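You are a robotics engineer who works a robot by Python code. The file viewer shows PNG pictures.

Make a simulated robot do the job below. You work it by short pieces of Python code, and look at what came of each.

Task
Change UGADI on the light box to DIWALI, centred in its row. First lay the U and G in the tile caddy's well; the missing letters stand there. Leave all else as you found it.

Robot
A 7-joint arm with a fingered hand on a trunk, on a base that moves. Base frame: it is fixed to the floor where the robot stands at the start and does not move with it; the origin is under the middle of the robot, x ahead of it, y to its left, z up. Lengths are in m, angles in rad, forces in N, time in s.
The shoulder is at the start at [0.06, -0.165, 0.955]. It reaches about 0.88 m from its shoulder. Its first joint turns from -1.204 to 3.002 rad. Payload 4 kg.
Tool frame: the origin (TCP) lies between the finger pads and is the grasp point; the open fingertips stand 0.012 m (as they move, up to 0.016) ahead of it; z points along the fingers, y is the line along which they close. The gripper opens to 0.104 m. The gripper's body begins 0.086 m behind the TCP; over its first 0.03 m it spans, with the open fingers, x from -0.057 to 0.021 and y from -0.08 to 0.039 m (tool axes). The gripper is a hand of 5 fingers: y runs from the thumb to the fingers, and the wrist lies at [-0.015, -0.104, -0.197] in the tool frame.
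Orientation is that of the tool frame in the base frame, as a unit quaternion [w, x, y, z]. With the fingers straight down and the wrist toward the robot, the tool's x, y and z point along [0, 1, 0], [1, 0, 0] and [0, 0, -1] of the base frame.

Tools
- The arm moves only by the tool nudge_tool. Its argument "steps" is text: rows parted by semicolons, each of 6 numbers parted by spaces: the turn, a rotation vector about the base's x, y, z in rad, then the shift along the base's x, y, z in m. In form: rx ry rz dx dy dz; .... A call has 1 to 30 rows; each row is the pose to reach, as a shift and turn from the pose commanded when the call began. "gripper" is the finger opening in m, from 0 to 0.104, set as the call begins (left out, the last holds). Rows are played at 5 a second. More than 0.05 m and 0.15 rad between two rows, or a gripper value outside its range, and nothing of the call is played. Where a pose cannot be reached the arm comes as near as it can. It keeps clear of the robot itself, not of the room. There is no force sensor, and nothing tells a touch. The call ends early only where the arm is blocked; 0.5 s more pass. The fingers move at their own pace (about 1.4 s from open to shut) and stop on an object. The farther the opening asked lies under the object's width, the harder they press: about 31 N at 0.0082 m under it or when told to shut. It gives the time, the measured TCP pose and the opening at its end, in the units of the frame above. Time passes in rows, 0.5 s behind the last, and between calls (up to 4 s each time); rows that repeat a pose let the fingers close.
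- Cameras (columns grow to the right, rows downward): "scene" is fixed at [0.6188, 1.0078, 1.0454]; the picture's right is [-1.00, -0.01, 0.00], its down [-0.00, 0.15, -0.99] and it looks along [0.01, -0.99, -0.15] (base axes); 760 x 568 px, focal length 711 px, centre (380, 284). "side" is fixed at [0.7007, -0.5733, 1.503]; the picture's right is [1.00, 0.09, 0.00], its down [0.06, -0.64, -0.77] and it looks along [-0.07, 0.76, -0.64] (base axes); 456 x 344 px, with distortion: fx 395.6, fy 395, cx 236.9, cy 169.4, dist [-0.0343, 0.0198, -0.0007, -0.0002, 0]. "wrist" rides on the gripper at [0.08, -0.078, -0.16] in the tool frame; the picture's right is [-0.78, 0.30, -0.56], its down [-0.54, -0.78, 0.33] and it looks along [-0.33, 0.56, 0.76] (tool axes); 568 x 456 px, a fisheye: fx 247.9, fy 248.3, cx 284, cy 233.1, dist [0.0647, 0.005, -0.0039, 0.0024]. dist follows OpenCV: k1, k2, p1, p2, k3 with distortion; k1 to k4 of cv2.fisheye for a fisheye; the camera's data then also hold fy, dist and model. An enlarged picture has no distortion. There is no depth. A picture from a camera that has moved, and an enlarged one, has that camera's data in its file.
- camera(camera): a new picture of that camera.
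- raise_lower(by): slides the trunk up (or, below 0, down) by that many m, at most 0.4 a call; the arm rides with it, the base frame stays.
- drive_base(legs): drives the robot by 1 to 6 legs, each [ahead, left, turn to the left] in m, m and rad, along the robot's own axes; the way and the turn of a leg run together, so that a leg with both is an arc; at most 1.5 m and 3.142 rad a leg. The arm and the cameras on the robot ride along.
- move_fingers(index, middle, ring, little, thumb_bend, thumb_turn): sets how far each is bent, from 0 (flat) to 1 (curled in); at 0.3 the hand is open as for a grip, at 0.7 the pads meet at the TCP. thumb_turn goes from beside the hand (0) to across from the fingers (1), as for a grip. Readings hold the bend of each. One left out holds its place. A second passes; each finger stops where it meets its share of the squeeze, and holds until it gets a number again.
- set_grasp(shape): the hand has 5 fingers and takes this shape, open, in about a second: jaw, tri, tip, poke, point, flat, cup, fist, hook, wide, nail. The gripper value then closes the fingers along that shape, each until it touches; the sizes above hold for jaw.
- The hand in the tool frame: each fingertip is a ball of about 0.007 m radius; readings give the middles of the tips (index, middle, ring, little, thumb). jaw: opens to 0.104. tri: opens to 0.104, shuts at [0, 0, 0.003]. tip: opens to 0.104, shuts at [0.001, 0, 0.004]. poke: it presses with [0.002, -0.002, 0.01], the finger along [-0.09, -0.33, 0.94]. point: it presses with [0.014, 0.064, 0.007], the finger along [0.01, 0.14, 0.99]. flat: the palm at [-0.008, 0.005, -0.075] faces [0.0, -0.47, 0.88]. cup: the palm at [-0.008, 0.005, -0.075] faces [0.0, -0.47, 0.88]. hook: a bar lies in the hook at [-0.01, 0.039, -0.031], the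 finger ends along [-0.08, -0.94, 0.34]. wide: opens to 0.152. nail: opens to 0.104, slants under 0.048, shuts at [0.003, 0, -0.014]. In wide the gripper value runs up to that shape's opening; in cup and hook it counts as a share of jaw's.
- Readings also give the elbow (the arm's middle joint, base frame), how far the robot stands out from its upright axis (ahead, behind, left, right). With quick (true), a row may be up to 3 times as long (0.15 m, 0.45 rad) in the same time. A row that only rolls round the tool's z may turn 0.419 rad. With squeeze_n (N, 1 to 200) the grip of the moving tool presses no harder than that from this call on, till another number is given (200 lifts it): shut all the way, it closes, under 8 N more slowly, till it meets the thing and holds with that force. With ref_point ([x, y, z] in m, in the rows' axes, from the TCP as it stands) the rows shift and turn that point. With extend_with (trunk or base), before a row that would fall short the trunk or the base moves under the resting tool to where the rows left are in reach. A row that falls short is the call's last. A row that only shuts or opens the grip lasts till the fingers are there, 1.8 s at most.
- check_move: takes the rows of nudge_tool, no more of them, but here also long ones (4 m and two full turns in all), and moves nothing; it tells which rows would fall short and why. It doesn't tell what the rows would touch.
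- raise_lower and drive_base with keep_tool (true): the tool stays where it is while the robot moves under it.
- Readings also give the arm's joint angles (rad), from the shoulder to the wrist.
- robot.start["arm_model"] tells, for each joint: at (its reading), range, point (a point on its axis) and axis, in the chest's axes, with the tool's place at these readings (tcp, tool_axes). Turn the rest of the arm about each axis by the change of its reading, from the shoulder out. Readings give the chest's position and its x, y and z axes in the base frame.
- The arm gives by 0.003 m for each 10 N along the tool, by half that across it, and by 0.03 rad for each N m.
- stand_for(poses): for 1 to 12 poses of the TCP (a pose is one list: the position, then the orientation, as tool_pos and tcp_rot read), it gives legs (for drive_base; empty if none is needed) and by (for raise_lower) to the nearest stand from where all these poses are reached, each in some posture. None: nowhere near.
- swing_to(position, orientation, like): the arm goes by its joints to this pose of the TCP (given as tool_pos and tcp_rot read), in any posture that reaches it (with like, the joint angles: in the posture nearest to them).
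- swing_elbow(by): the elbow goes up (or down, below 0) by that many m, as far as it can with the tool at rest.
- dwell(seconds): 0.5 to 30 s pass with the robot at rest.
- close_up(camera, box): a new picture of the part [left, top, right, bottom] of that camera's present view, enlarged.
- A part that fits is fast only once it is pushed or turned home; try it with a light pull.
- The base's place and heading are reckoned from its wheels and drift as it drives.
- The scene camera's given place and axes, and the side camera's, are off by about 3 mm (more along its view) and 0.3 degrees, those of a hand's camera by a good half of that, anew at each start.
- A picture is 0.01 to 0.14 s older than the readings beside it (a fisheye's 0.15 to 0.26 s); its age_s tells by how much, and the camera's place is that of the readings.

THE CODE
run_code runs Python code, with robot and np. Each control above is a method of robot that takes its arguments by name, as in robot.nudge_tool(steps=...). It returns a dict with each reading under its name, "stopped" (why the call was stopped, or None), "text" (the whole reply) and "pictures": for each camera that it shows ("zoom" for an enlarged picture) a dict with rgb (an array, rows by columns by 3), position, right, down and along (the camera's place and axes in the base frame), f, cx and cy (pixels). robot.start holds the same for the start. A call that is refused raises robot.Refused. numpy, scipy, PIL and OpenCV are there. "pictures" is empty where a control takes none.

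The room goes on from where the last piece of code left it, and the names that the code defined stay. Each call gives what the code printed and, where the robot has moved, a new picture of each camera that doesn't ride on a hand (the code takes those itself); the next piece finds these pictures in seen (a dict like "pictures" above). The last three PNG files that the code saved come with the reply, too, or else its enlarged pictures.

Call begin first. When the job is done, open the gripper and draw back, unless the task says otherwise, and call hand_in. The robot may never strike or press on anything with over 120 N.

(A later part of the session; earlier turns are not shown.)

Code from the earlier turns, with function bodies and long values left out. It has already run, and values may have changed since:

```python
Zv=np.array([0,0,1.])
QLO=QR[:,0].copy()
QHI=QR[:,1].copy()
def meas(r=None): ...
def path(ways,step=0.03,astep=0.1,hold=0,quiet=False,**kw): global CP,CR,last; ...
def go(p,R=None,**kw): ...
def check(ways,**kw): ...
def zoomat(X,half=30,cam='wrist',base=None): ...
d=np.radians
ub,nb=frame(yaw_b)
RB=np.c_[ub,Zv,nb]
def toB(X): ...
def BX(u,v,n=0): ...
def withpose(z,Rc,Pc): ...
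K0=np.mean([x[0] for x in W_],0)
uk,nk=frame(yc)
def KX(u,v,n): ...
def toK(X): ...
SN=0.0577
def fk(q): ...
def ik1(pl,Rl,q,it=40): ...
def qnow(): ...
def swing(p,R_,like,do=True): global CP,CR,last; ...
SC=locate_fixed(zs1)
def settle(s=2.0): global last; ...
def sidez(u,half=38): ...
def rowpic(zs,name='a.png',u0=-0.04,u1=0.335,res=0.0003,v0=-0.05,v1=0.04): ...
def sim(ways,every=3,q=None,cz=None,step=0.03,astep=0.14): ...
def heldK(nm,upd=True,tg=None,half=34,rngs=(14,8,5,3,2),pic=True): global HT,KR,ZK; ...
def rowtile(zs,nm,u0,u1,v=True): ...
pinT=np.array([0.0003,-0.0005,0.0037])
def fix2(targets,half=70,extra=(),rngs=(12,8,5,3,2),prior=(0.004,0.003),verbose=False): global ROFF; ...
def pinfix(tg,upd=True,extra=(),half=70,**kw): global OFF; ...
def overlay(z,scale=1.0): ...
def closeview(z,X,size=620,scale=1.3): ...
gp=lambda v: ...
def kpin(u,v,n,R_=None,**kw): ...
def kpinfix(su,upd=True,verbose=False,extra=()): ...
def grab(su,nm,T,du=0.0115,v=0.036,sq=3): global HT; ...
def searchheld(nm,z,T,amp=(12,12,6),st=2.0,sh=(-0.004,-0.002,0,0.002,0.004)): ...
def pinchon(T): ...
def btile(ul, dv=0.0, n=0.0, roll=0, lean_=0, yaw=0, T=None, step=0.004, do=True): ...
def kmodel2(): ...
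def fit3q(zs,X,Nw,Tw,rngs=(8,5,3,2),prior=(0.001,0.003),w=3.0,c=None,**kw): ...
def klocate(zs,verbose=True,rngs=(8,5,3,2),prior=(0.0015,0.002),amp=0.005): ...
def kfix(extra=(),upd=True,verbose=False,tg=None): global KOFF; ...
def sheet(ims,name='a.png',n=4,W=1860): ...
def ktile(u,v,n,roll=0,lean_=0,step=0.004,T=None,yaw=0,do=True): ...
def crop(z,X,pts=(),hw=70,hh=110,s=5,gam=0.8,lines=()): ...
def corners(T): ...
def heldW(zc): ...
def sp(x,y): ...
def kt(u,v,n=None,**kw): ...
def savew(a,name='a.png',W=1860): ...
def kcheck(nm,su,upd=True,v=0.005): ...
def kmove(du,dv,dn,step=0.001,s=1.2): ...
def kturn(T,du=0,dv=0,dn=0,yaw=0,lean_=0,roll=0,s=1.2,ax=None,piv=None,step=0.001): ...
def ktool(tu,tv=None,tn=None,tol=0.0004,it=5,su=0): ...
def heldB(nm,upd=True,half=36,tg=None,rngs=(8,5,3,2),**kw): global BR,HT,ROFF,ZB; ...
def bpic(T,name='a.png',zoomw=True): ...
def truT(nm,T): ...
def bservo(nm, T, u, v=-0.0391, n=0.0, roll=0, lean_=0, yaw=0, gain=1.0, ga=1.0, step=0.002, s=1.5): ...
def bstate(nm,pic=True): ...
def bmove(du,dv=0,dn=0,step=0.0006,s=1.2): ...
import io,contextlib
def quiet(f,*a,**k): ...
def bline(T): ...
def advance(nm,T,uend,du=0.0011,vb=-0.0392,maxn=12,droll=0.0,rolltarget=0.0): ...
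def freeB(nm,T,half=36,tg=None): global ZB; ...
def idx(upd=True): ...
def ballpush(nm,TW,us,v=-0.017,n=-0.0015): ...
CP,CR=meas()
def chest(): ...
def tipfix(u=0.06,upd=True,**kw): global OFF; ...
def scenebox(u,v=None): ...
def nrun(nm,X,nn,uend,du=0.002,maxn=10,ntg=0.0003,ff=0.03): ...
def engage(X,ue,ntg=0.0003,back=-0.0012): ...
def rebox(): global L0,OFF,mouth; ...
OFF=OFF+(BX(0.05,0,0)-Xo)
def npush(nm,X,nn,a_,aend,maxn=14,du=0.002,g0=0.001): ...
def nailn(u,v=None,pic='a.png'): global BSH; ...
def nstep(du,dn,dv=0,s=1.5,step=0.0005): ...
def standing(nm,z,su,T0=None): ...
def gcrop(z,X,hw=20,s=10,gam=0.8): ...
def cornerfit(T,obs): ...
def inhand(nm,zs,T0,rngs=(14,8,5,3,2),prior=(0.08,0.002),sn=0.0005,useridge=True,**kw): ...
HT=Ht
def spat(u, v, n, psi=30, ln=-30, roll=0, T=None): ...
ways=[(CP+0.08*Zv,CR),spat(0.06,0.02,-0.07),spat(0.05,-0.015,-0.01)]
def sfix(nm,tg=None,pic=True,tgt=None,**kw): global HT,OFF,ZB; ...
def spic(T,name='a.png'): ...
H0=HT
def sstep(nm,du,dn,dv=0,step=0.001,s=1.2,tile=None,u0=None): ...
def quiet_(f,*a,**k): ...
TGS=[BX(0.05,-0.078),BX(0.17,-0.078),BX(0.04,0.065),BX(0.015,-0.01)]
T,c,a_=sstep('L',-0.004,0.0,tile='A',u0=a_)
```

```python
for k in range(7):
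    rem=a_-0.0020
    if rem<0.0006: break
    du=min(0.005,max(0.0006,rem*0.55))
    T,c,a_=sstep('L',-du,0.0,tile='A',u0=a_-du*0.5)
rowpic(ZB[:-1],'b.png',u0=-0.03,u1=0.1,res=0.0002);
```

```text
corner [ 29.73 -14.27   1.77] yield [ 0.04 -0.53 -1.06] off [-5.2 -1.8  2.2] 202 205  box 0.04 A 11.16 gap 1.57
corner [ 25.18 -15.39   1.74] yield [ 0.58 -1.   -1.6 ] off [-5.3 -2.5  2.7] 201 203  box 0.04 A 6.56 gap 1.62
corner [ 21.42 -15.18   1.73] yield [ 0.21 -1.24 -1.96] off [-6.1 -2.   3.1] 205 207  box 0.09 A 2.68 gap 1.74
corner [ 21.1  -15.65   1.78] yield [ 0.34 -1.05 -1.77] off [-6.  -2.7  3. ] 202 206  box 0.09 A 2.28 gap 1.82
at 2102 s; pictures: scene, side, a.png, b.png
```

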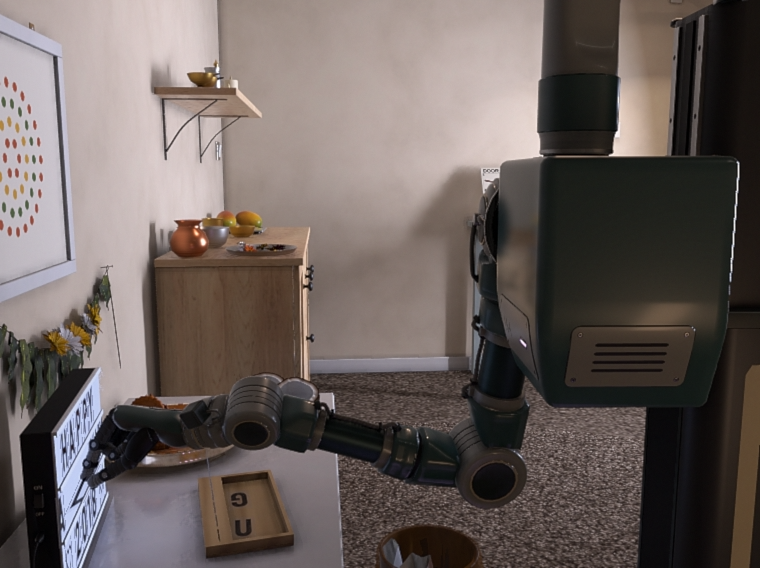

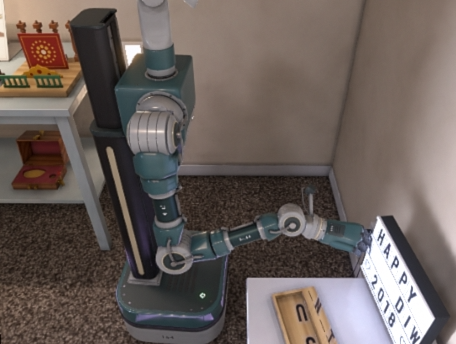

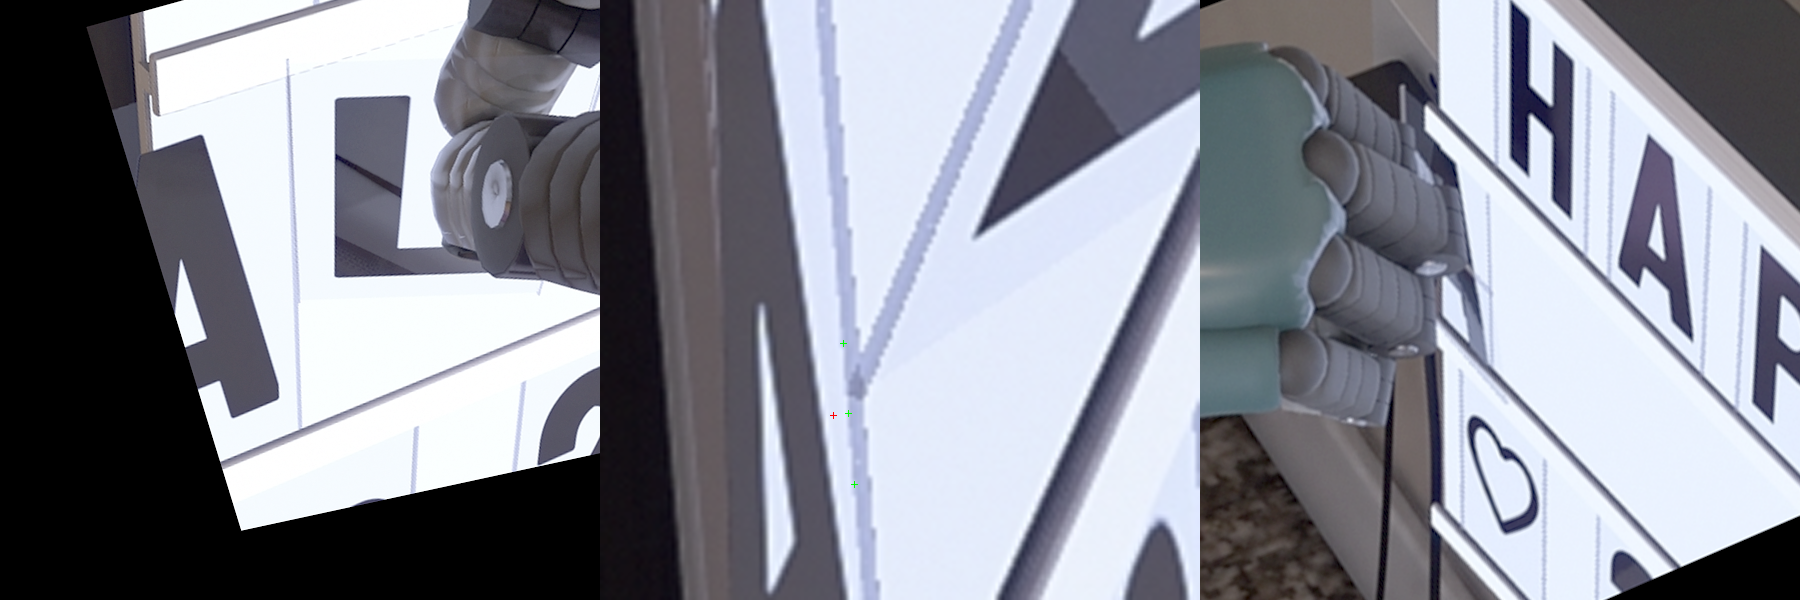

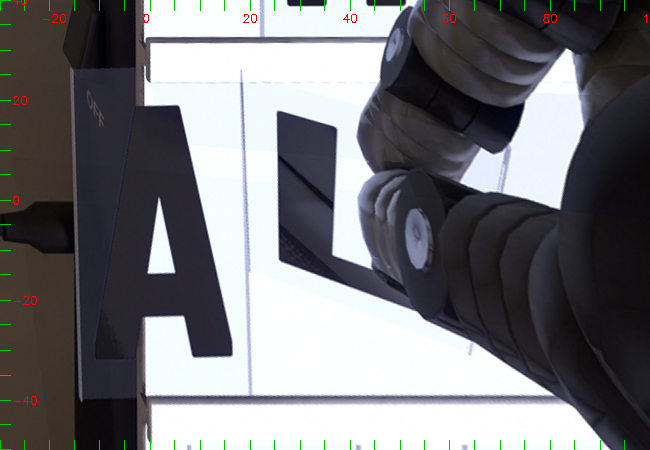

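```python
bmove(0.004,0,-0.002,step=0.001,s=0.5); bmove(0.015,0.005,-0.02,step=0.004,s=0.5); go(*spat(0.07,0.03,-0.08),step=0.012,quiet=True); settle(1)
T,c=sfix('L'); print(); a_=rowtile([sidez(0.002)]+ZB[:-1],'A',-0.004,0.01)
HB=np.zeros(3); KR=np.eye(3)
ways=[ktile(-0.02,0.11,0.045,do=False),ktile(0,0.07,SN,do=False),ktile(0,0.012,SN,do=False)]; sim(ways,every=3); print(check(ways))
path(ways[:2],step=0.02,astep=0.07); settle(1.5)
TGK=[(KX(-0.06,0.0,SN-0.01),50),(KX(0.0,0,-0.005),70),(KX(-0.08,0,-0.01),60),(KX(0.07,0,-0.02),60)]
im=heldK('L',tg=TGK,half=38); pinchon(HT)
kt(0,0.012,step=0.008); T=kcheck('L',0)
```

```text
fit n 2408/2471 rms 0.31 [ 4.01 -2.6  -1.84 -0.52 -2.04  0.94] sd [0.06 0.25 0.13 0.03 0.01 0.03]
corner [ 69.59  30.6  -78.89] yield [ 0.07 -0.17 -0.4 ] off [-6.3 -2.7  3. ] 201 204 
A c [ 3.12 -6.92  0.26] roll 0.12 yaw -0.31 lean -0.05 388 392
0 [-0.21  0.62  0.07  2.18  0.18 -0.72  0.89] el [ 0.41 -0.05  0.71] wr [0.71 0.03 0.79]
3 [-0.41  1.3   0.12  2.02  1.01 -0.46  0.69] el [ 0.43 -0.18  0.89] wr [ 0.73 -0.07  0.84]
6 [-0.78  1.69  0.26  1.75  2.27 -0.34 -0.36] el [ 0.49 -0.19  1.  ] wr [ 0.77 -0.14  0.84]
fail at 8 [ 0.878  -0.0446  0.6206]
every row is in reach
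fingertips at the last pose, as now bent (base frame): [[0.885, -0.04, 0.589], [0.875, -0.073, 0.637], [0.875, -0.091, 0.638], [0.876, -0.103, 0.639], [0.873, -0.044, 0.589]]
at [ 0.8767 -0.0439  0.6468] err mm [-1.3  0.7 -2.8] rot [ 0.001  0.002 -0.001] gap 0.0002 q [-0.983, 1.728, 0.4, 1.693, 2.457, -0.311, -0.538] chest z 0.9798
tool K [  8.09 120.12  53.11] rot [0.9 1.3 1.6] n 405 414 0.28 KOFF [ 0.5  6.4 -2.8]
  tile c [ -1.37 100.07  56.71] roll 0.03 yaw 0.06 lean -0.28 corners [array([-18.35,  67.06,  56.85]), array([15.65, 67.08, 56.89])] 201 201 0.06 | in hand [ 1.7  0.7 22.4]
  contacts on tile [array([ 7.4, 17.1,  4. ]), array([ 7.6, 16.3, -8.6])]
!! t: 2115.3
tool_pos: [0.8784, -0.044, 0.6161]
tcp_rot: [-0.12, 0.638, 0.745, 0.151]
finger_gap: 0.0002
shape: tip
bend: [0.69, 0.97, 0.99, 1.0, 0.7, 1.0]
fingertips: [[0.0017, 0.0069, 0.0044], [-0.0082, -0.004, -0.0529], [-0.0252, -0.0053, -0.0603], [-0.0357, -0.0074, -0.066], [-0.0003, -0.0055, 0.0035]]
joint angles: [-1.168, 1.791, 0.471, 1.639, 2.833, -0.253, -0.894]
elbow: [0.5313, -0.1805, 0.9954]
out of reach, approached as far as the arm can: row 5 (row 5: joint 1, 5 at its end (1 is at the shoulder); short by 0.005 m and 0.0 rad)
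joints allow a turn about the tool's z of: [0.873, 0.0]
trunk travel left (down, up): [-0.474, 0.436]
robot x, y, heading: [0.3796, 0.3117, 0.017]
stands out: [0.535, 0.24, 0.24, 0.562]
chest position: [0.3839, 0.3088, 0.9798]
chest axes: [[0.9999, 0.0111, -0.0017], [-0.0111, 0.9999, 0.004], [0.0017, -0.004, 1.0]]
cmd [ 0.8795 -0.0456  0.5946]
Traceback (most recent call last):
  File "code178", line 4, in kt
    ktile(u-HB[0],v-HB[1],n-HB[2],**kw); settle(1.5)
    ~~~~~^^^^^^^^^^^^^^^^^^^^^^^^^^^^^^
  File "code174", line 17, in ktile
    if do: go(p_-KOFF,KR.T@R_,step=step,astep=0.03,quiet=True)
           ~~^^^^^^^^^^^^^^^^^^^^^^^^^^^^^^^^^^^^^^^^^^^^^^^^^
  File "code10", line 32, in go
    def go(p,R=None,**kw): return path([(p,R)],**kw)
                                  ~~~~^^^^^^^^^^^^^^
  File "code10", line 29, in path
    print('!!',r['text']); print('cmd',CP); CP,CR=p,Rm; raise Blocked(str(r['stopped']))
                                                        ^^^^^^^^^^^^^^^^^^^^^^^^^^^^^^^^
Blocked: None
at 2115 s; pictures: scene, side, 3246_zoom.png, 3247_zoom.png, 3248_zoom.png
```

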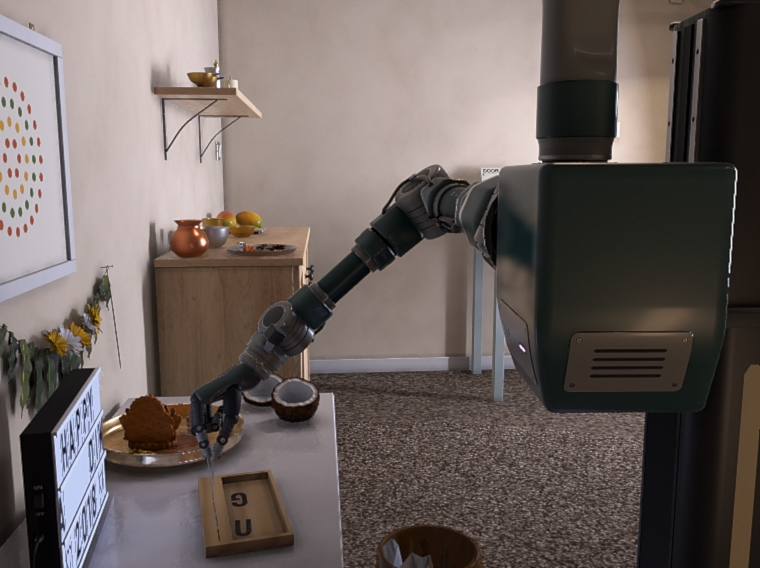

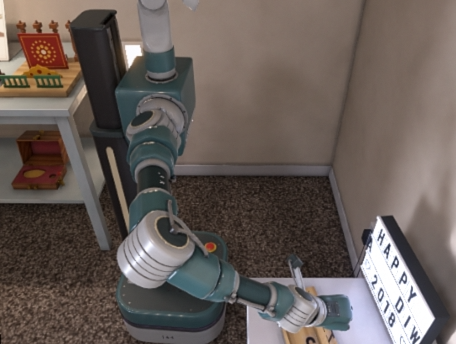

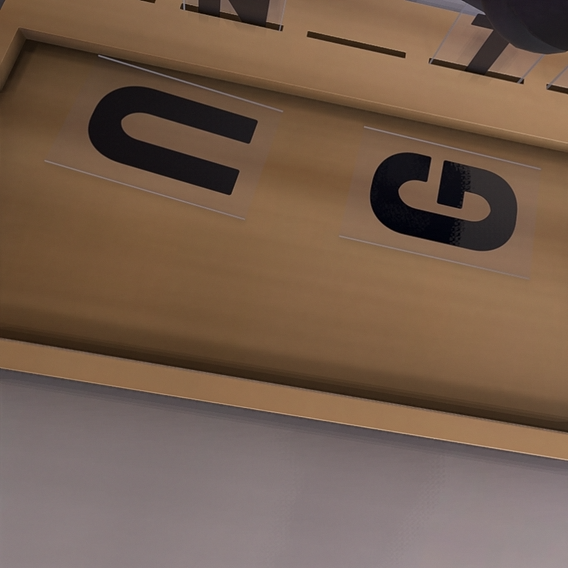

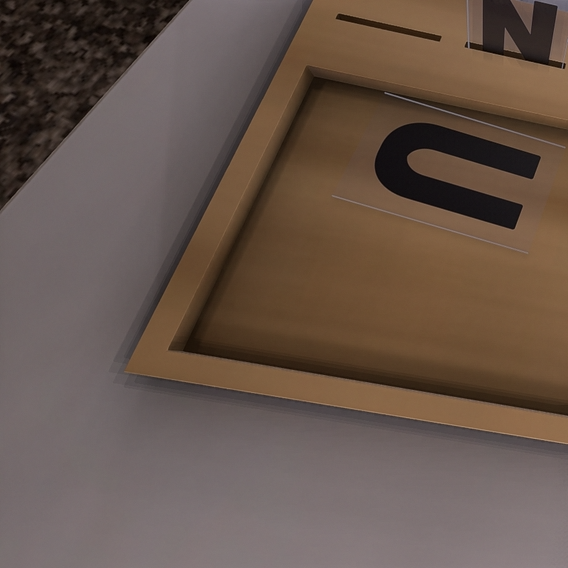

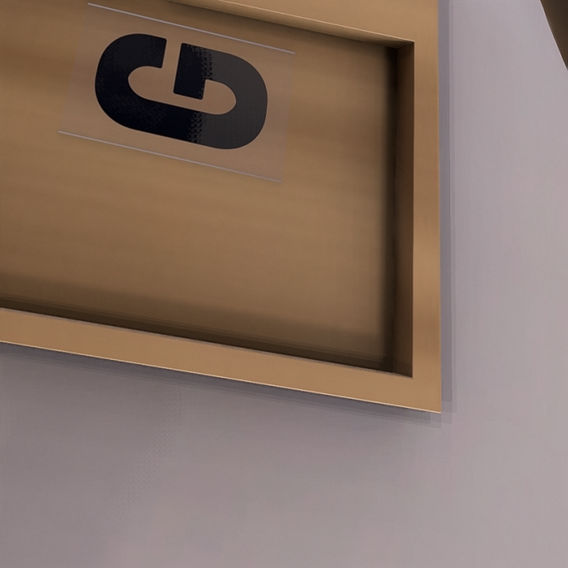

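```python
go(CP+0.045*Zv,step=0.01,quiet=True)
last=robot.swing_elbow(by=-0.22); settle(1); print(last['stopped'],last['joint angles'],last['elbow'],last['tool_pos'],CP)
go(CP,hold=2,quiet=True); settle(1)
ways=[ktile(0,0.012,SN,do=False),ktile(0,-0.013,SN,do=False)]; sim(ways,every=1); print(check(ways))
im=heldK('L',tg=TGK,half=38); pinchon(HT); sheet([im])
```

```text
None [-0.871, 1.679, 0.393, 1.721, 2.238, -0.393, -0.328] [0.4941, -0.1886, 0.9813] [0.8783, -0.0436, 0.6611] [ 0.8784 -0.044   0.6611]
0 [-1.02  1.72  0.46  1.69  2.4  -0.33 -0.48] el [ 0.51 -0.19  0.98] wr [ 0.78 -0.15  0.81]
1 [-1.15  1.76  0.52  1.65  2.6  -0.29 -0.68] el [ 0.52 -0.19  0.98] wr [ 0.78 -0.15  0.79]
fail at 2 [ 0.8795 -0.0456  0.5946]
would fall short: row 1, 2 (row 1: joint 1, 5 at its end (1 is at the shoulder); short by 0.008 m and 0.0 rad; another posture of the arm reaches the last pose; with extend_with the robot looks for a place from which the rows are in reach)
fingertips at the last pose, as now bent (base frame): [[0.886, -0.042, 0.566], [0.876, -0.075, 0.614], [0.877, -0.093, 0.615], [0.877, -0.105, 0.616], [0.875, -0.046, 0.565]]
tool K [  8.69 133.56  55.27] rot [0.  1.1 1.3] n 415 438 0.26 KOFF [ 2.4  5.8 -0.8]
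  tile c [ -0.85 113.28  59.08] roll 0.05 yaw 0.06 lean -0.40 corners [array([-17.82,  80.27,  59.29]), array([16.18, 80.3 , 59.33])] 201 202 0.06 | in hand [ 1.7  0.9 22.7]
  contacts on tile [array([ 7.4, 17.3,  3.8]), array([ 7.7, 16.6, -8.7])]
at 2121 s; pictures: scene, side, a.png
```

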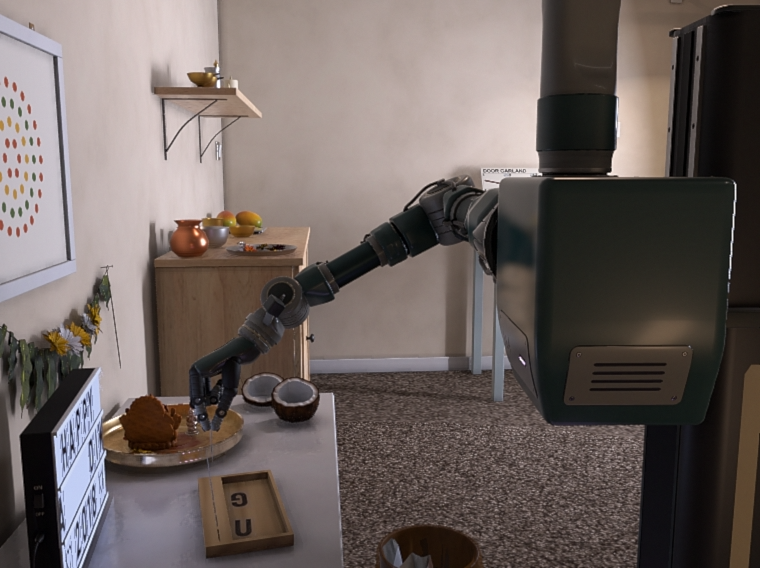

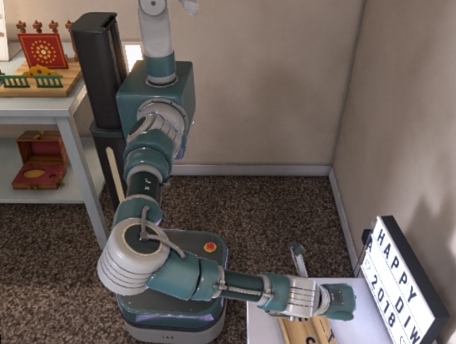

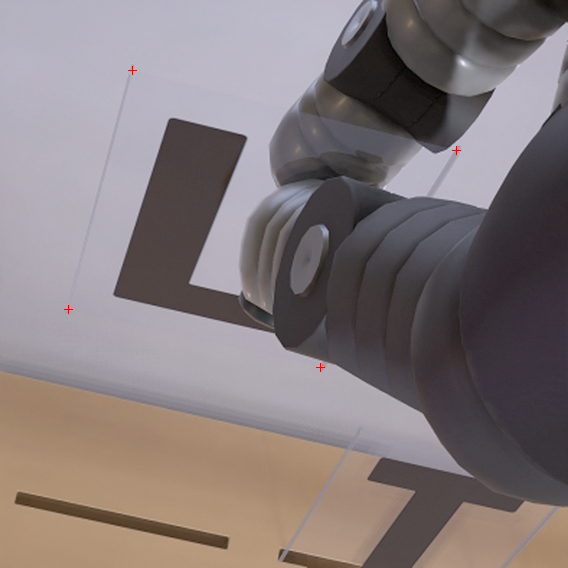

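```python
c,Rc=chest(); print(c)
for v in (0.10,-0.013):
    p_,R_=ktile(0,v,SN,do=False)
    for seed in ([-0.14,0.95,-0.02,1.88,1.21,-0.85,0.14],[0.0,0.8,-0.3,1.7,1.0,-0.8,0.0],[-0.4,1.0,0.4,1.8,1.5,-0.9,0.2]):
        q=ik1(Rc.T@(p_-c),Rc.T@R_,np.array(seed))
        if q is not None: print(v,q.round(2),(Rc@fk(q)[2][3]+c).round(2))
print(QLO,QHI)
p_,R_=ktile(-0.03,0.15,SN,do=False); swing(p_,R_,[-0.14,0.95,-0.02,1.88,1.21,-0.85,0.14],do=False)
```

```text
[0.3833 0.3085 0.9662]
0.1 [-0.08  1.15  0.12  1.74  1.55 -0.96 -0.01] [ 0.46 -0.17  0.83]
0.1 [-0.1   1.2   0.1   1.74  1.59 -0.92 -0.01] [ 0.46 -0.17  0.84]
0.1 [-0.09  1.17  0.12  1.74  1.56 -0.95 -0.01] [ 0.46 -0.17  0.83]
-0.013 [-0.05  0.99 -0.03  1.56  1.51 -0.84 -0.22] [ 0.46 -0.14  0.78]
-0.013 [-0.05  1.04 -0.09  1.56  1.55 -0.79 -0.22] [ 0.46 -0.15  0.79]
-0.013 [-0.05  1.01 -0.06  1.56  1.53 -0.82 -0.22] [ 0.46 -0.14  0.78]
[-1.1519 -0.4014 -2.5656  0.0349 -2.8623 -2.0071 -3.002 ] [2.9671 2.5656 2.5656 2.5133 2.8623 2.0071 3.002 ]
target q [-0.09  1.19  0.2   1.88  1.52 -1.03  0.16]
  tcp [ 0.88 -0.04  0.66] cam [ 0.79 -0.04  0.83] elbow [ 0.49 -0.19  0.98]
  tcp [ 0.87 -0.04  0.68] cam [ 0.78 -0.05  0.85] elbow [ 0.47 -0.19  0.96]
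  tcp [ 0.86 -0.04  0.69] cam [ 0.77 -0.05  0.86] elbow [ 0.46 -0.19  0.94]
  tcp [ 0.86 -0.04  0.7 ] cam [ 0.77 -0.04  0.87] elbow [ 0.45 -0.19  0.92]
  tcp [ 0.86 -0.03  0.71] cam [ 0.77 -0.04  0.88] elbow [ 0.44 -0.19  0.89]
  tcp [ 0.86 -0.03  0.72] cam [ 0.77 -0.03  0.89] elbow [ 0.45 -0.18  0.87]
  tcp [ 0.87 -0.02  0.73] cam [ 0.78 -0.01  0.9 ] elbow [ 0.46 -0.17  0.84]
at 2121 s; pictures: none, as the robot has not moved
```

```python
go(CP+0.04*Zv,step=0.01,quiet=True)
swing(p_,R_,[-0.05,1.05,0.1,1.88,1.4,-1.05,0.16]); settle(1)
ways=[ktile(0,0.07,SN,do=False)]; path(ways,step=0.012); settle(1.5)
im=heldK('L',tg=TGK,half=38); pinchon(HT)
ways=[ktile(0,0.012,SN,do=False),ktile(0,-0.013,SN,do=False)]; print(check(ways))
kt(0,0.012,step=0.008); print(qnow(),last['elbow']); T=kcheck('L',0)
```

```text
target q [-0.06  1.13  0.22  1.88  1.47 -1.1   0.15]
  tcp [ 0.88 -0.04  0.7 ] cam [ 0.79 -0.04  0.87] elbow [ 0.47 -0.19  0.96]
  tcp [ 0.87 -0.05  0.71] cam [ 0.78 -0.04  0.88] elbow [ 0.46 -0.19  0.94]
  tcp [ 0.86 -0.04  0.71] cam [ 0.77 -0.04  0.88] elbow [ 0.45 -0.19  0.92]
  tcp [ 0.86 -0.04  0.72] cam [ 0.77 -0.04  0.89] elbow [ 0.44 -0.19  0.9 ]
  tcp [ 0.86 -0.04  0.72] cam [ 0.77 -0.03  0.89] elbow [ 0.44 -0.18  0.87]
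  tcp [ 0.86 -0.03  0.72] cam [ 0.77 -0.03  0.9 ] elbow [ 0.45 -0.17  0.85]
  tcp [ 0.87 -0.02  0.73] cam [ 0.78 -0.01  0.9 ] elbow [ 0.46 -0.16  0.82]
None [0.8682, -0.0151, 0.732] [-0.07, 1.133, 0.229, 1.885, 1.478, -1.096, 0.147]
at [ 0.8765 -0.0447  0.6522] err mm [-1.   0.5  1.4] rot [-0.001 -0.002 -0.002] gap 0.0002 q [-0.08, 1.026, 0.154, 1.712, 1.463, -1.009, -0.068] chest z 0.969
tool K [  8.28 123.67  52.89] rot [ 1.1 -4.7  0.9] n 431 433 0.26 KOFF [ 1.   6.7 -0.4]
  tile c [ -1.16 103.45  56.65] roll 0.13 yaw -0.05 lean -0.53 corners [array([-18.08,  70.41,  56.96]), array([15.92, 70.49, 56.94])] 200 201 0.07 | in hand [ 1.6  0.9 22.6]
  contacts on tile [array([ 7.4, 17.2,  3.9]), array([ 7.7, 16.5, -8.6])]
every row is in reach
fingertips at the last pose, as now bent (base frame): [[0.886, -0.042, 0.565], [0.876, -0.075, 0.613], [0.877, -0.093, 0.614], [0.878, -0.105, 0.615], [0.874, -0.046, 0.564]]
[-0.051  0.944  0.072  1.6    1.44  -0.956 -0.182] [0.4571, -0.1265, 0.7708]
tool K [11.   65.92 55.08] rot [ 2.9 -0.6  0.4] n 222 256 0.23 KOFF [2.3 5.5 0.3]
  tile c [ 1.47 45.48 58.7 ] roll -0.15 yaw -0.05 lean 0.17 corners [array([-15.61,  12.52,  58.61]), array([18.39, 12.43, 58.58])] 209 209 0.1 | in hand [ 1.5  1.  22.8]
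  true corners [array([-15.61,  12.52,  58.61]), array([18.39, 12.43, 58.58])]
at 2133 s; pictures: scene, side, a.png
```

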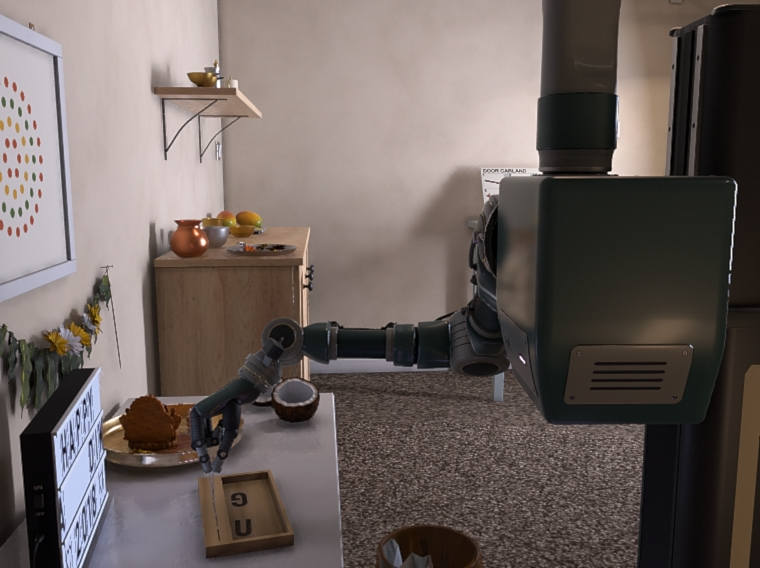

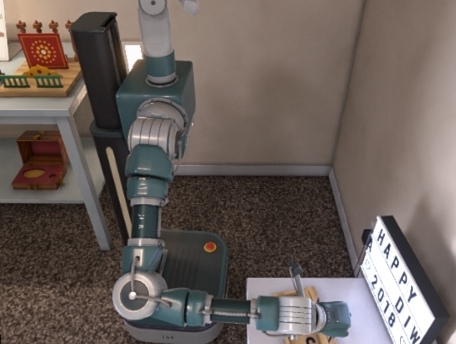

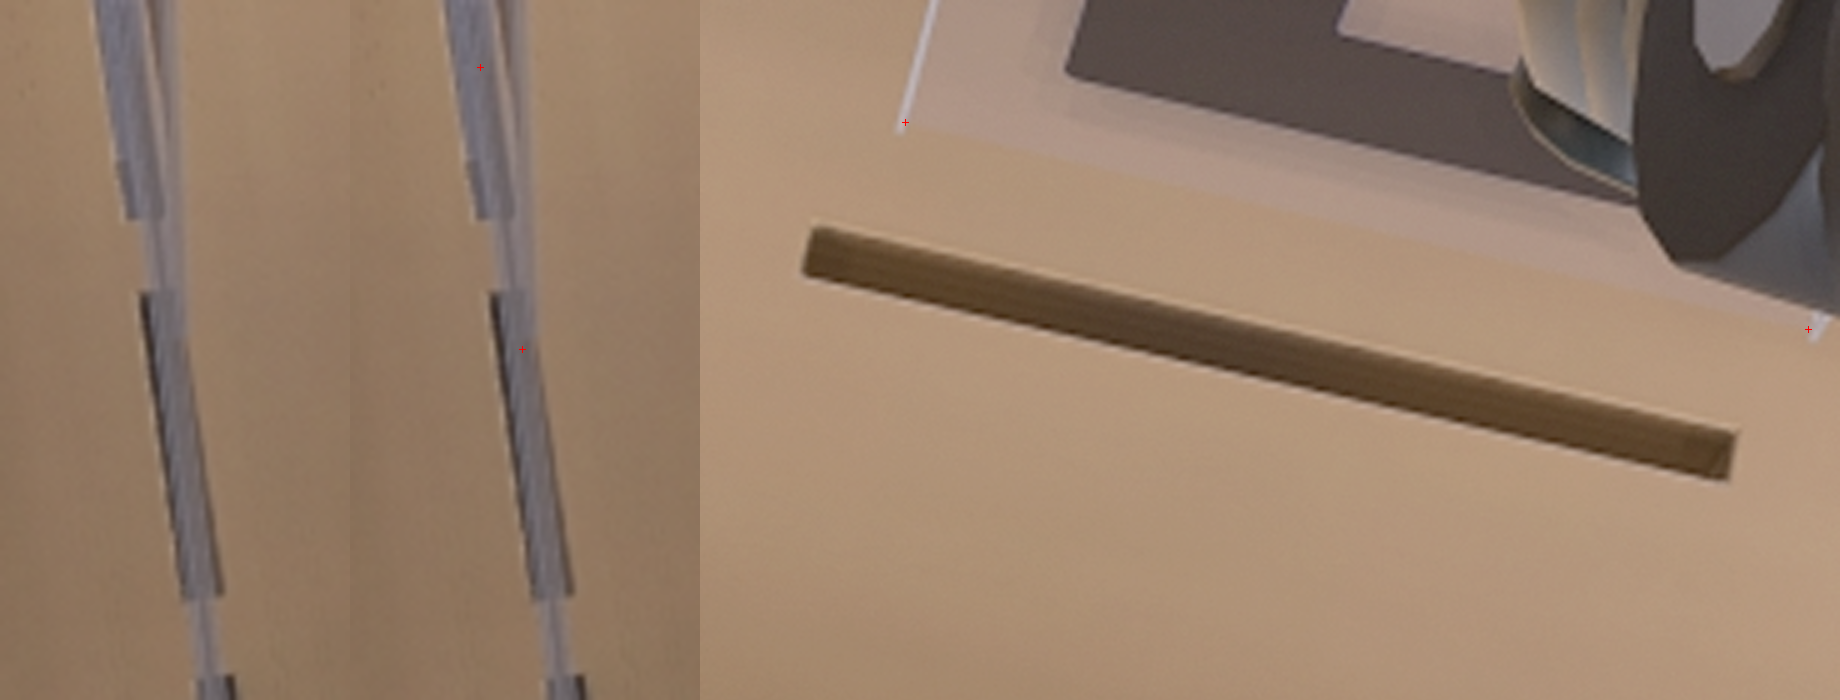

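```python
def kline(T):
    cs=[toK(c)*1e3 for c in corners(T)[::2]]; return 'corners %s %s lean %.2f | hand %s'%(cs[0].round(2),cs[1].round(2),np.degrees(T[2]@nk),(HT[0]*1e3).round(1))
def kalign(nm,su,T,vs=(0.005,0.002,0.0015,0.0015,0.0015,0.0015),lean_=0):
    for k,v in enumerate(vs):
        cs=np.array([toK(c) for c in corners(T)[::2]]); m=cs.mean(0); e=np.array([su,v,SN])-m; uu=toK(K0+T[1])
        if m[1]<0.0024 and abs(e[0])<0.0006 and np.abs(cs[:,2]-SN).max()<0.00032 and m[1]>0.0002: return T,True
        g=1.0 if k==0 else 0.65; ya=-np.degrees(uu[2]); ro=-np.degrees(uu[1])
        kturn(T,g*e[0],e[1] if abs(e[1])>0.001 else 0.5*e[1],g*e[2],yaw=ya if abs(ya)>0.35 else 0,roll=ro if abs(ro)>0.5 else 0,step=0.002,s=1.4)
        T=quiet(kcheck,nm,su); print(kline(T))
    cs=np.array([toK(c) for c in corners(T)[::2]]); m=cs.mean(0)
    return T,bool(abs(su-m[0])<0.0006 and np.abs(cs[:,2]-SN).max()<0.00032)
T,ok=kalign('L',0,T); print(ok)
```

```text
corners [-18.21   6.15  57.26] [15.79  6.08 57.19] lean -0.00 | hand [ 1.6  0.8 22.5]
corners [-17.94   2.14  57.89] [16.06  2.02 57.88] lean 0.14 | hand [ 1.5  1.  22.7]
corners [-16.51   1.48  57.48] [17.49  1.45 57.47] lean 0.03 | hand [ 1.5  1.  22.7]
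True
at 2140 s; pictures: scene, side, a.png
```

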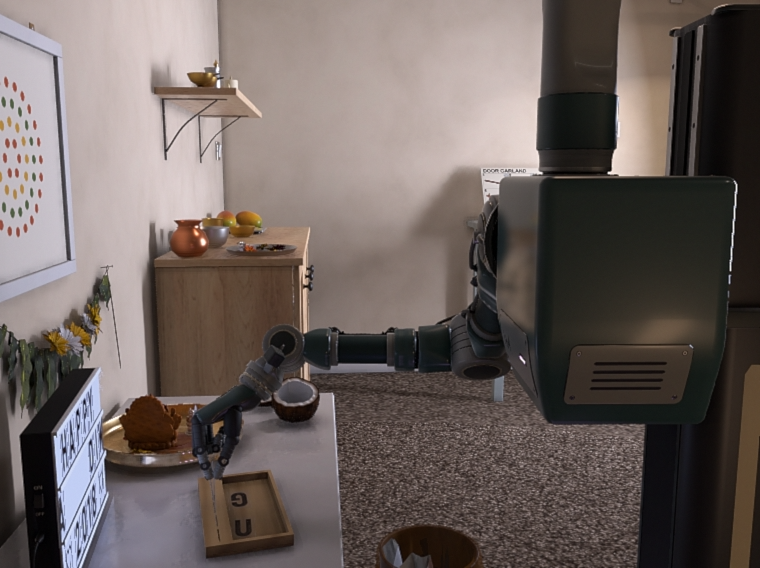

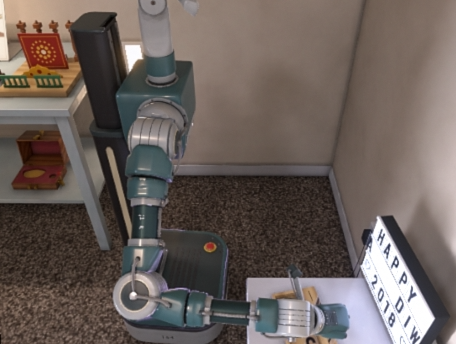

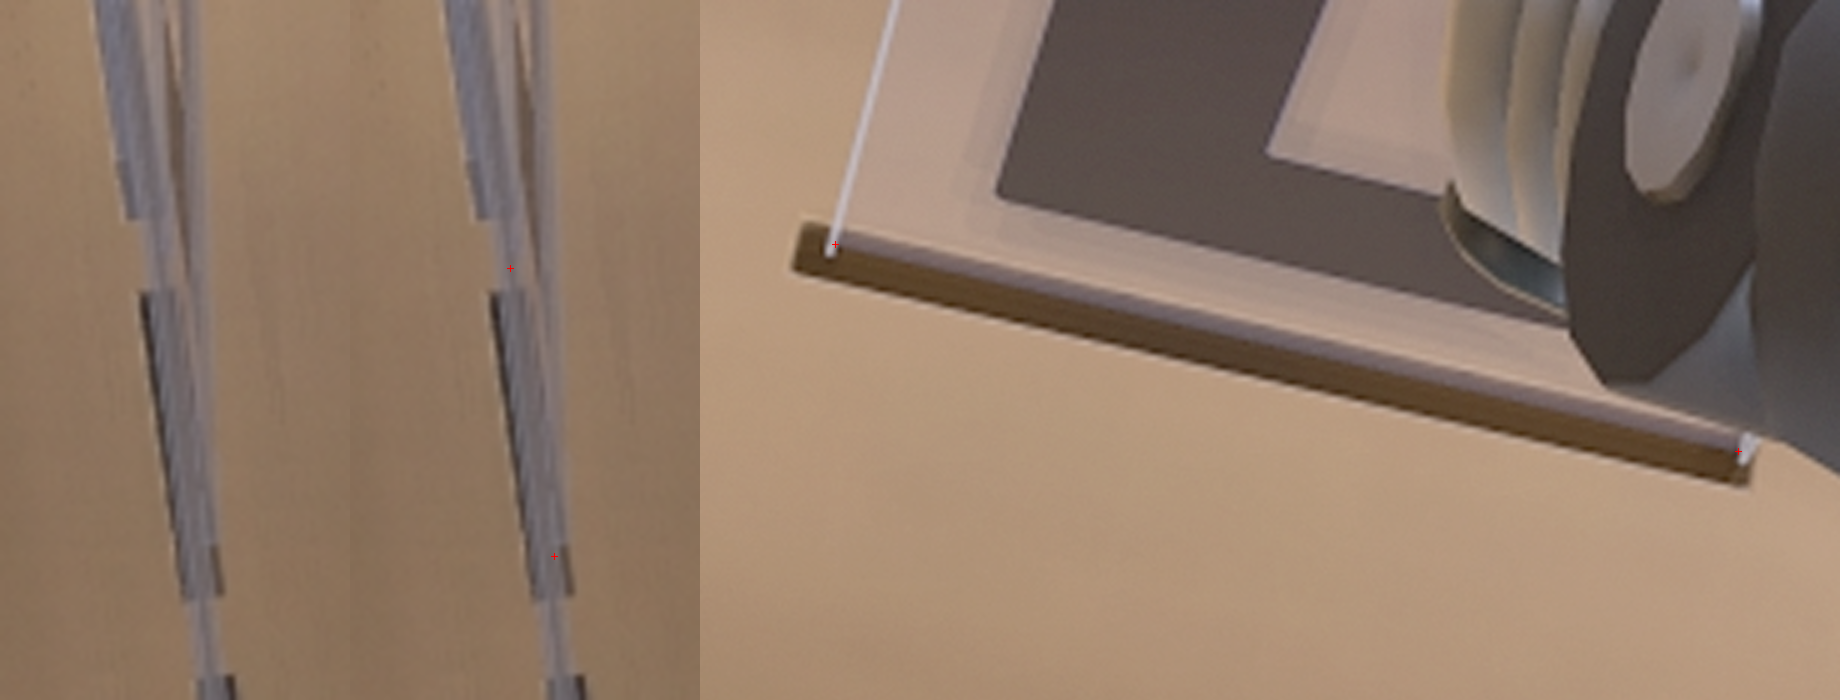

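```python
HB=np.array([0,0.0005,-0.00025])
def kdown(nm,su,T,steps):
    H0=HT
    for du,dv,dn in steps:
        kmove(du,dv,dn,step=0.001); T=quiet(kcheck,nm,su); ch=max(np.linalg.norm(a-b) for a,b in zip(corners(HT),corners(H0))); sl=(HT[0]-H0[0])@H0[2]
        print(kline(T),'change %.2f slip %.2f'%(ch*1e3,sl*1e3))
        if sl>0.0009 or ch>0.0025: print('STOP'); return T,False
    return T,True
T,ok=kdown('L',0,T,[(-0.0004,-0.001,0.0004),(0,-0.0015,0),(0,-0.0015,0)])
```

```text
corners [-16.72  -0.54  58.28] [17.28 -0.63 58.21] lean 0.05 | hand [ 1.5  1.  22.7] change 0.01 slip -0.00
corners [-16.82  -2.37  58.25] [17.18 -2.5  58.17] lean 0.94 | hand [ 1.5  0.7 22.7] change 0.69 slip 0.00
corners [-17.75  -2.92  58.34] [16.25 -3.   58.27] lean 0.06 | hand [ 1.5  0.9 22.7] change 0.05 slip 0.03
at 2146 s; pictures: scene, side, a.png
```

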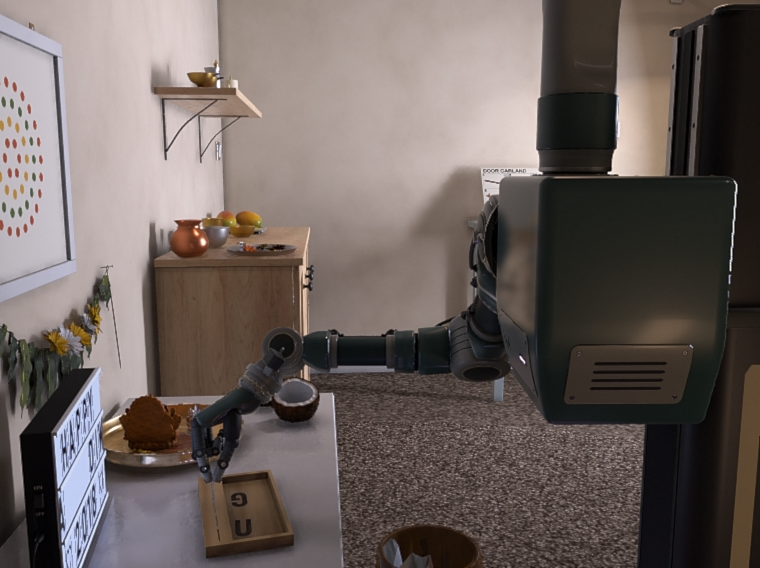

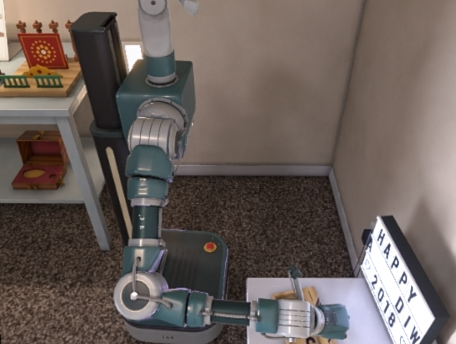

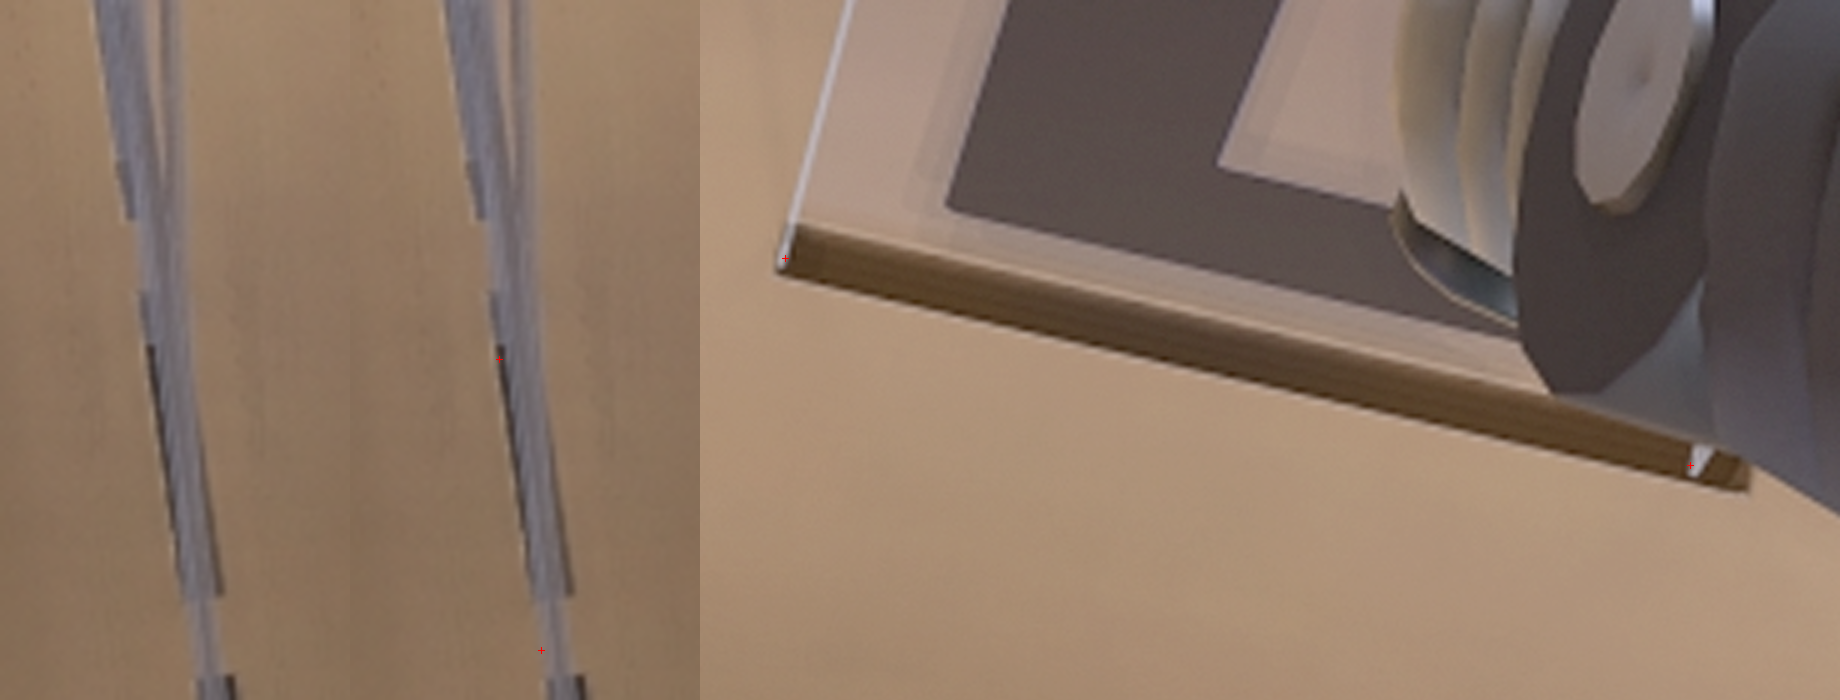

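```python
T,ok=kdown('L',0,T,[(0.0006,-0.004,0.0002),(0,-0.0045,0.0004)])
if ok:
    go(CP,gripper=0.012,hold=6,quiet=True); settle(1.2)
    kmove(0.002,0.06,0,step=0.006,s=1.0)
    p,Rt,zc=kfix(tg=TGK,extra=[(KX(-0.01,0.025,SN),40)]); TS=standing('L',zc[0],0)
    s=withpose(zoomat(KX(0,0.03,SN),half=64,cam='scene'),*SC)
    sheet([zc[0]['rgb'],crop(s,KX(0,0.03,SN),hw=200,hh=200,s=2)])
```

```text
corners [-16.34  -7.59  58.25] [17.66 -7.67 58.17] lean 0.74 | hand [ 1.5  0.8 22.7] change 0.57 slip -0.06
corners [-17.04 -11.52  57.94] [ 16.96 -11.53  57.92] lean 1.59 | hand [ 1.3  0.7 23.1] change 1.18 slip -0.45
tool K [ 10.93 102.65  55.92] rot [ 1.1 -1.   0.7] n 323 352 0.23 KOFF [2.2 7.9 1.4]
L c [ 0.4  27.55 56.5 ] roll 0.13 yaw -0.07 lean 1.32 209 209
at 2158 s; pictures: scene, side, a.png
```

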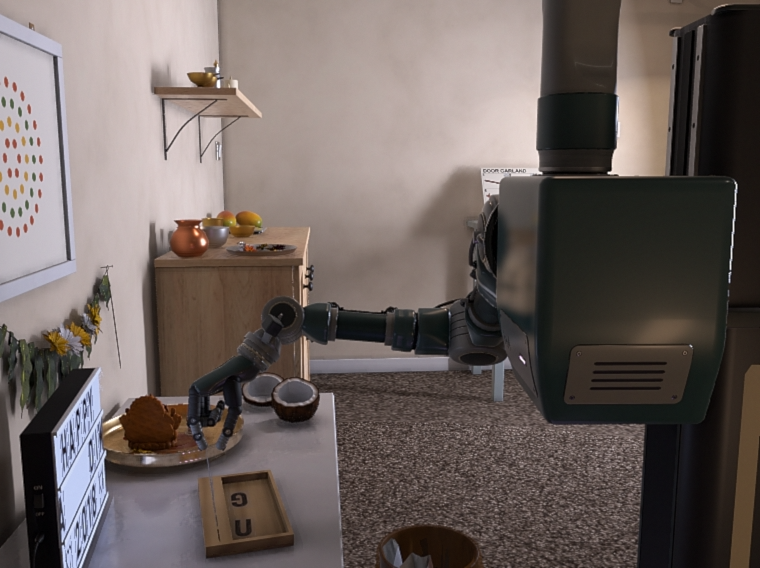

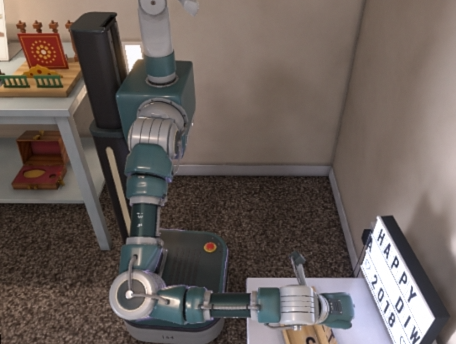

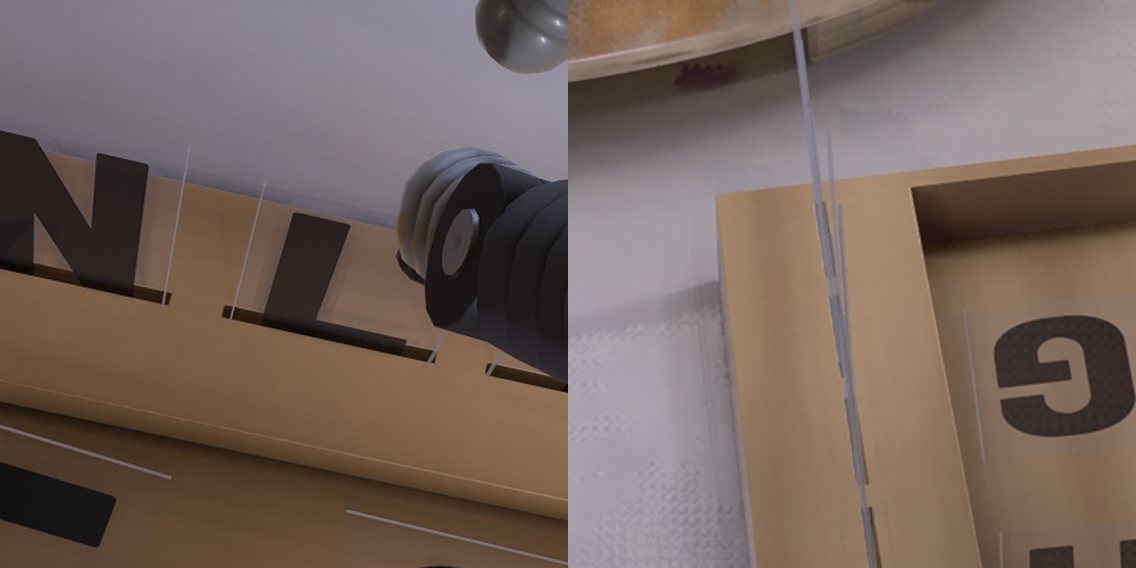

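```python
Nn=np.array([0.113,0.987,0.113]); Nn/=np.linalg.norm(Nn)
def natR(a,u_,n_):
    Ut=np.array([-np.sin(d(a)),0,np.cos(d(a))]); Ut-=Nn*(Ut@Nn); Ut/=np.linalg.norm(Ut); Vt=np.cross(Ut,Nn)
    return np.c_[u_,Zv,n_]@np.c_[Ut,Vt,Nn].T
RLn=natR(38,ub,nb); print(np.linalg.det(RLn),(RB.T@RLn).round(2))
go(CP+0.05*Zv,step=0.015,quiet=True); go(CP,gripper=0.010,hold=2,quiet=True)
ways=[(np.array([0.86,0.08,0.72]),natR(75,ub,nb)),(BX(-0.02,0.06,-0.10)-OFF,RLn),(BX(-0.04,0.035,-0.06)-OFF,RLn)]
sim(ways+[(BX(-0.05,0.025,0.0)-OFF,RLn)],every=3); print(check(ways))
path(ways,step=0.02,astep=0.08); settle(2)
TGL=[BX(0.05,-0.078),BX(0.18,-0.078),BX(0.08,0.065)]
p,Rt,c_=pinfix(TGL,half=45,extra=[(BX(-0.005,-0.005),40)],verbose=True,rngs=(18,12,8,5,3,2))
sheet([overlay(z) for z in c_])
```

```text
1.0000000000000004 [[-0.62 -0.02  0.79]
 [-0.78  0.16 -0.61]
 [ 0.11  0.99  0.11]]
0 [-0.08  1.11  0.13  1.89  1.29 -1.01  0.15] el [ 0.46 -0.16  0.82] wr [ 0.77 -0.1   0.87]
3 [ 0.2   1.07 -0.24  2.27  0.64 -1.3   0.59] el [ 0.5  -0.15  0.81] wr [0.74 0.05 0.89]
6 [ 0.52  0.76 -0.73  2.28  0.06 -1.7   0.52] el [ 0.59 -0.08  0.75] wr [0.74 0.18 0.87]
9 [ 0.67  0.51 -1.1   2.02 -0.37 -1.84  0.39] el [ 0.64 -0.    0.73] wr [0.76 0.29 0.8 ]
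12 [ 0.73  0.37 -1.12  1.75 -0.38 -1.72  0.43] el [0.67 0.04 0.73] wr [0.81 0.32 0.77]
14 [ 0.78  0.29 -1.11  1.58 -0.37 -1.64  0.45] el [0.68 0.07 0.74] wr [0.85 0.34 0.77]
every row is in reach
fingertips at the last pose, as now bent (base frame): [[0.962, 0.204, 0.661], [0.933, 0.232, 0.698], [0.928, 0.227, 0.715], [0.925, 0.225, 0.727], [0.937, 0.198, 0.659]]
at [0.9508 0.2028 0.6643] err mm [ 1.7 -0.5  1.6] rot [-0.005  0.003  0.001] gap 0.0083 q [0.682, 0.398, -1.087, 1.838, -0.4, -1.752, 0.401] chest z 0.968
fit n 1909/1965 rms 0.18 [-1.57  0.27 -3.49 -0.03 -0.36 -1.01] sd [0.13 0.17 0.1  0.05 0.06 0.03]
pinch [-36.33  34.62 -59.68] off [-5.3 -0.6  3.4] index [-36.1  36.1 -47.2] thumb [-36.6  33.5 -71.9] rot [-6.  7.  1.]
at 2166 s; pictures: scene, side, a.png
```

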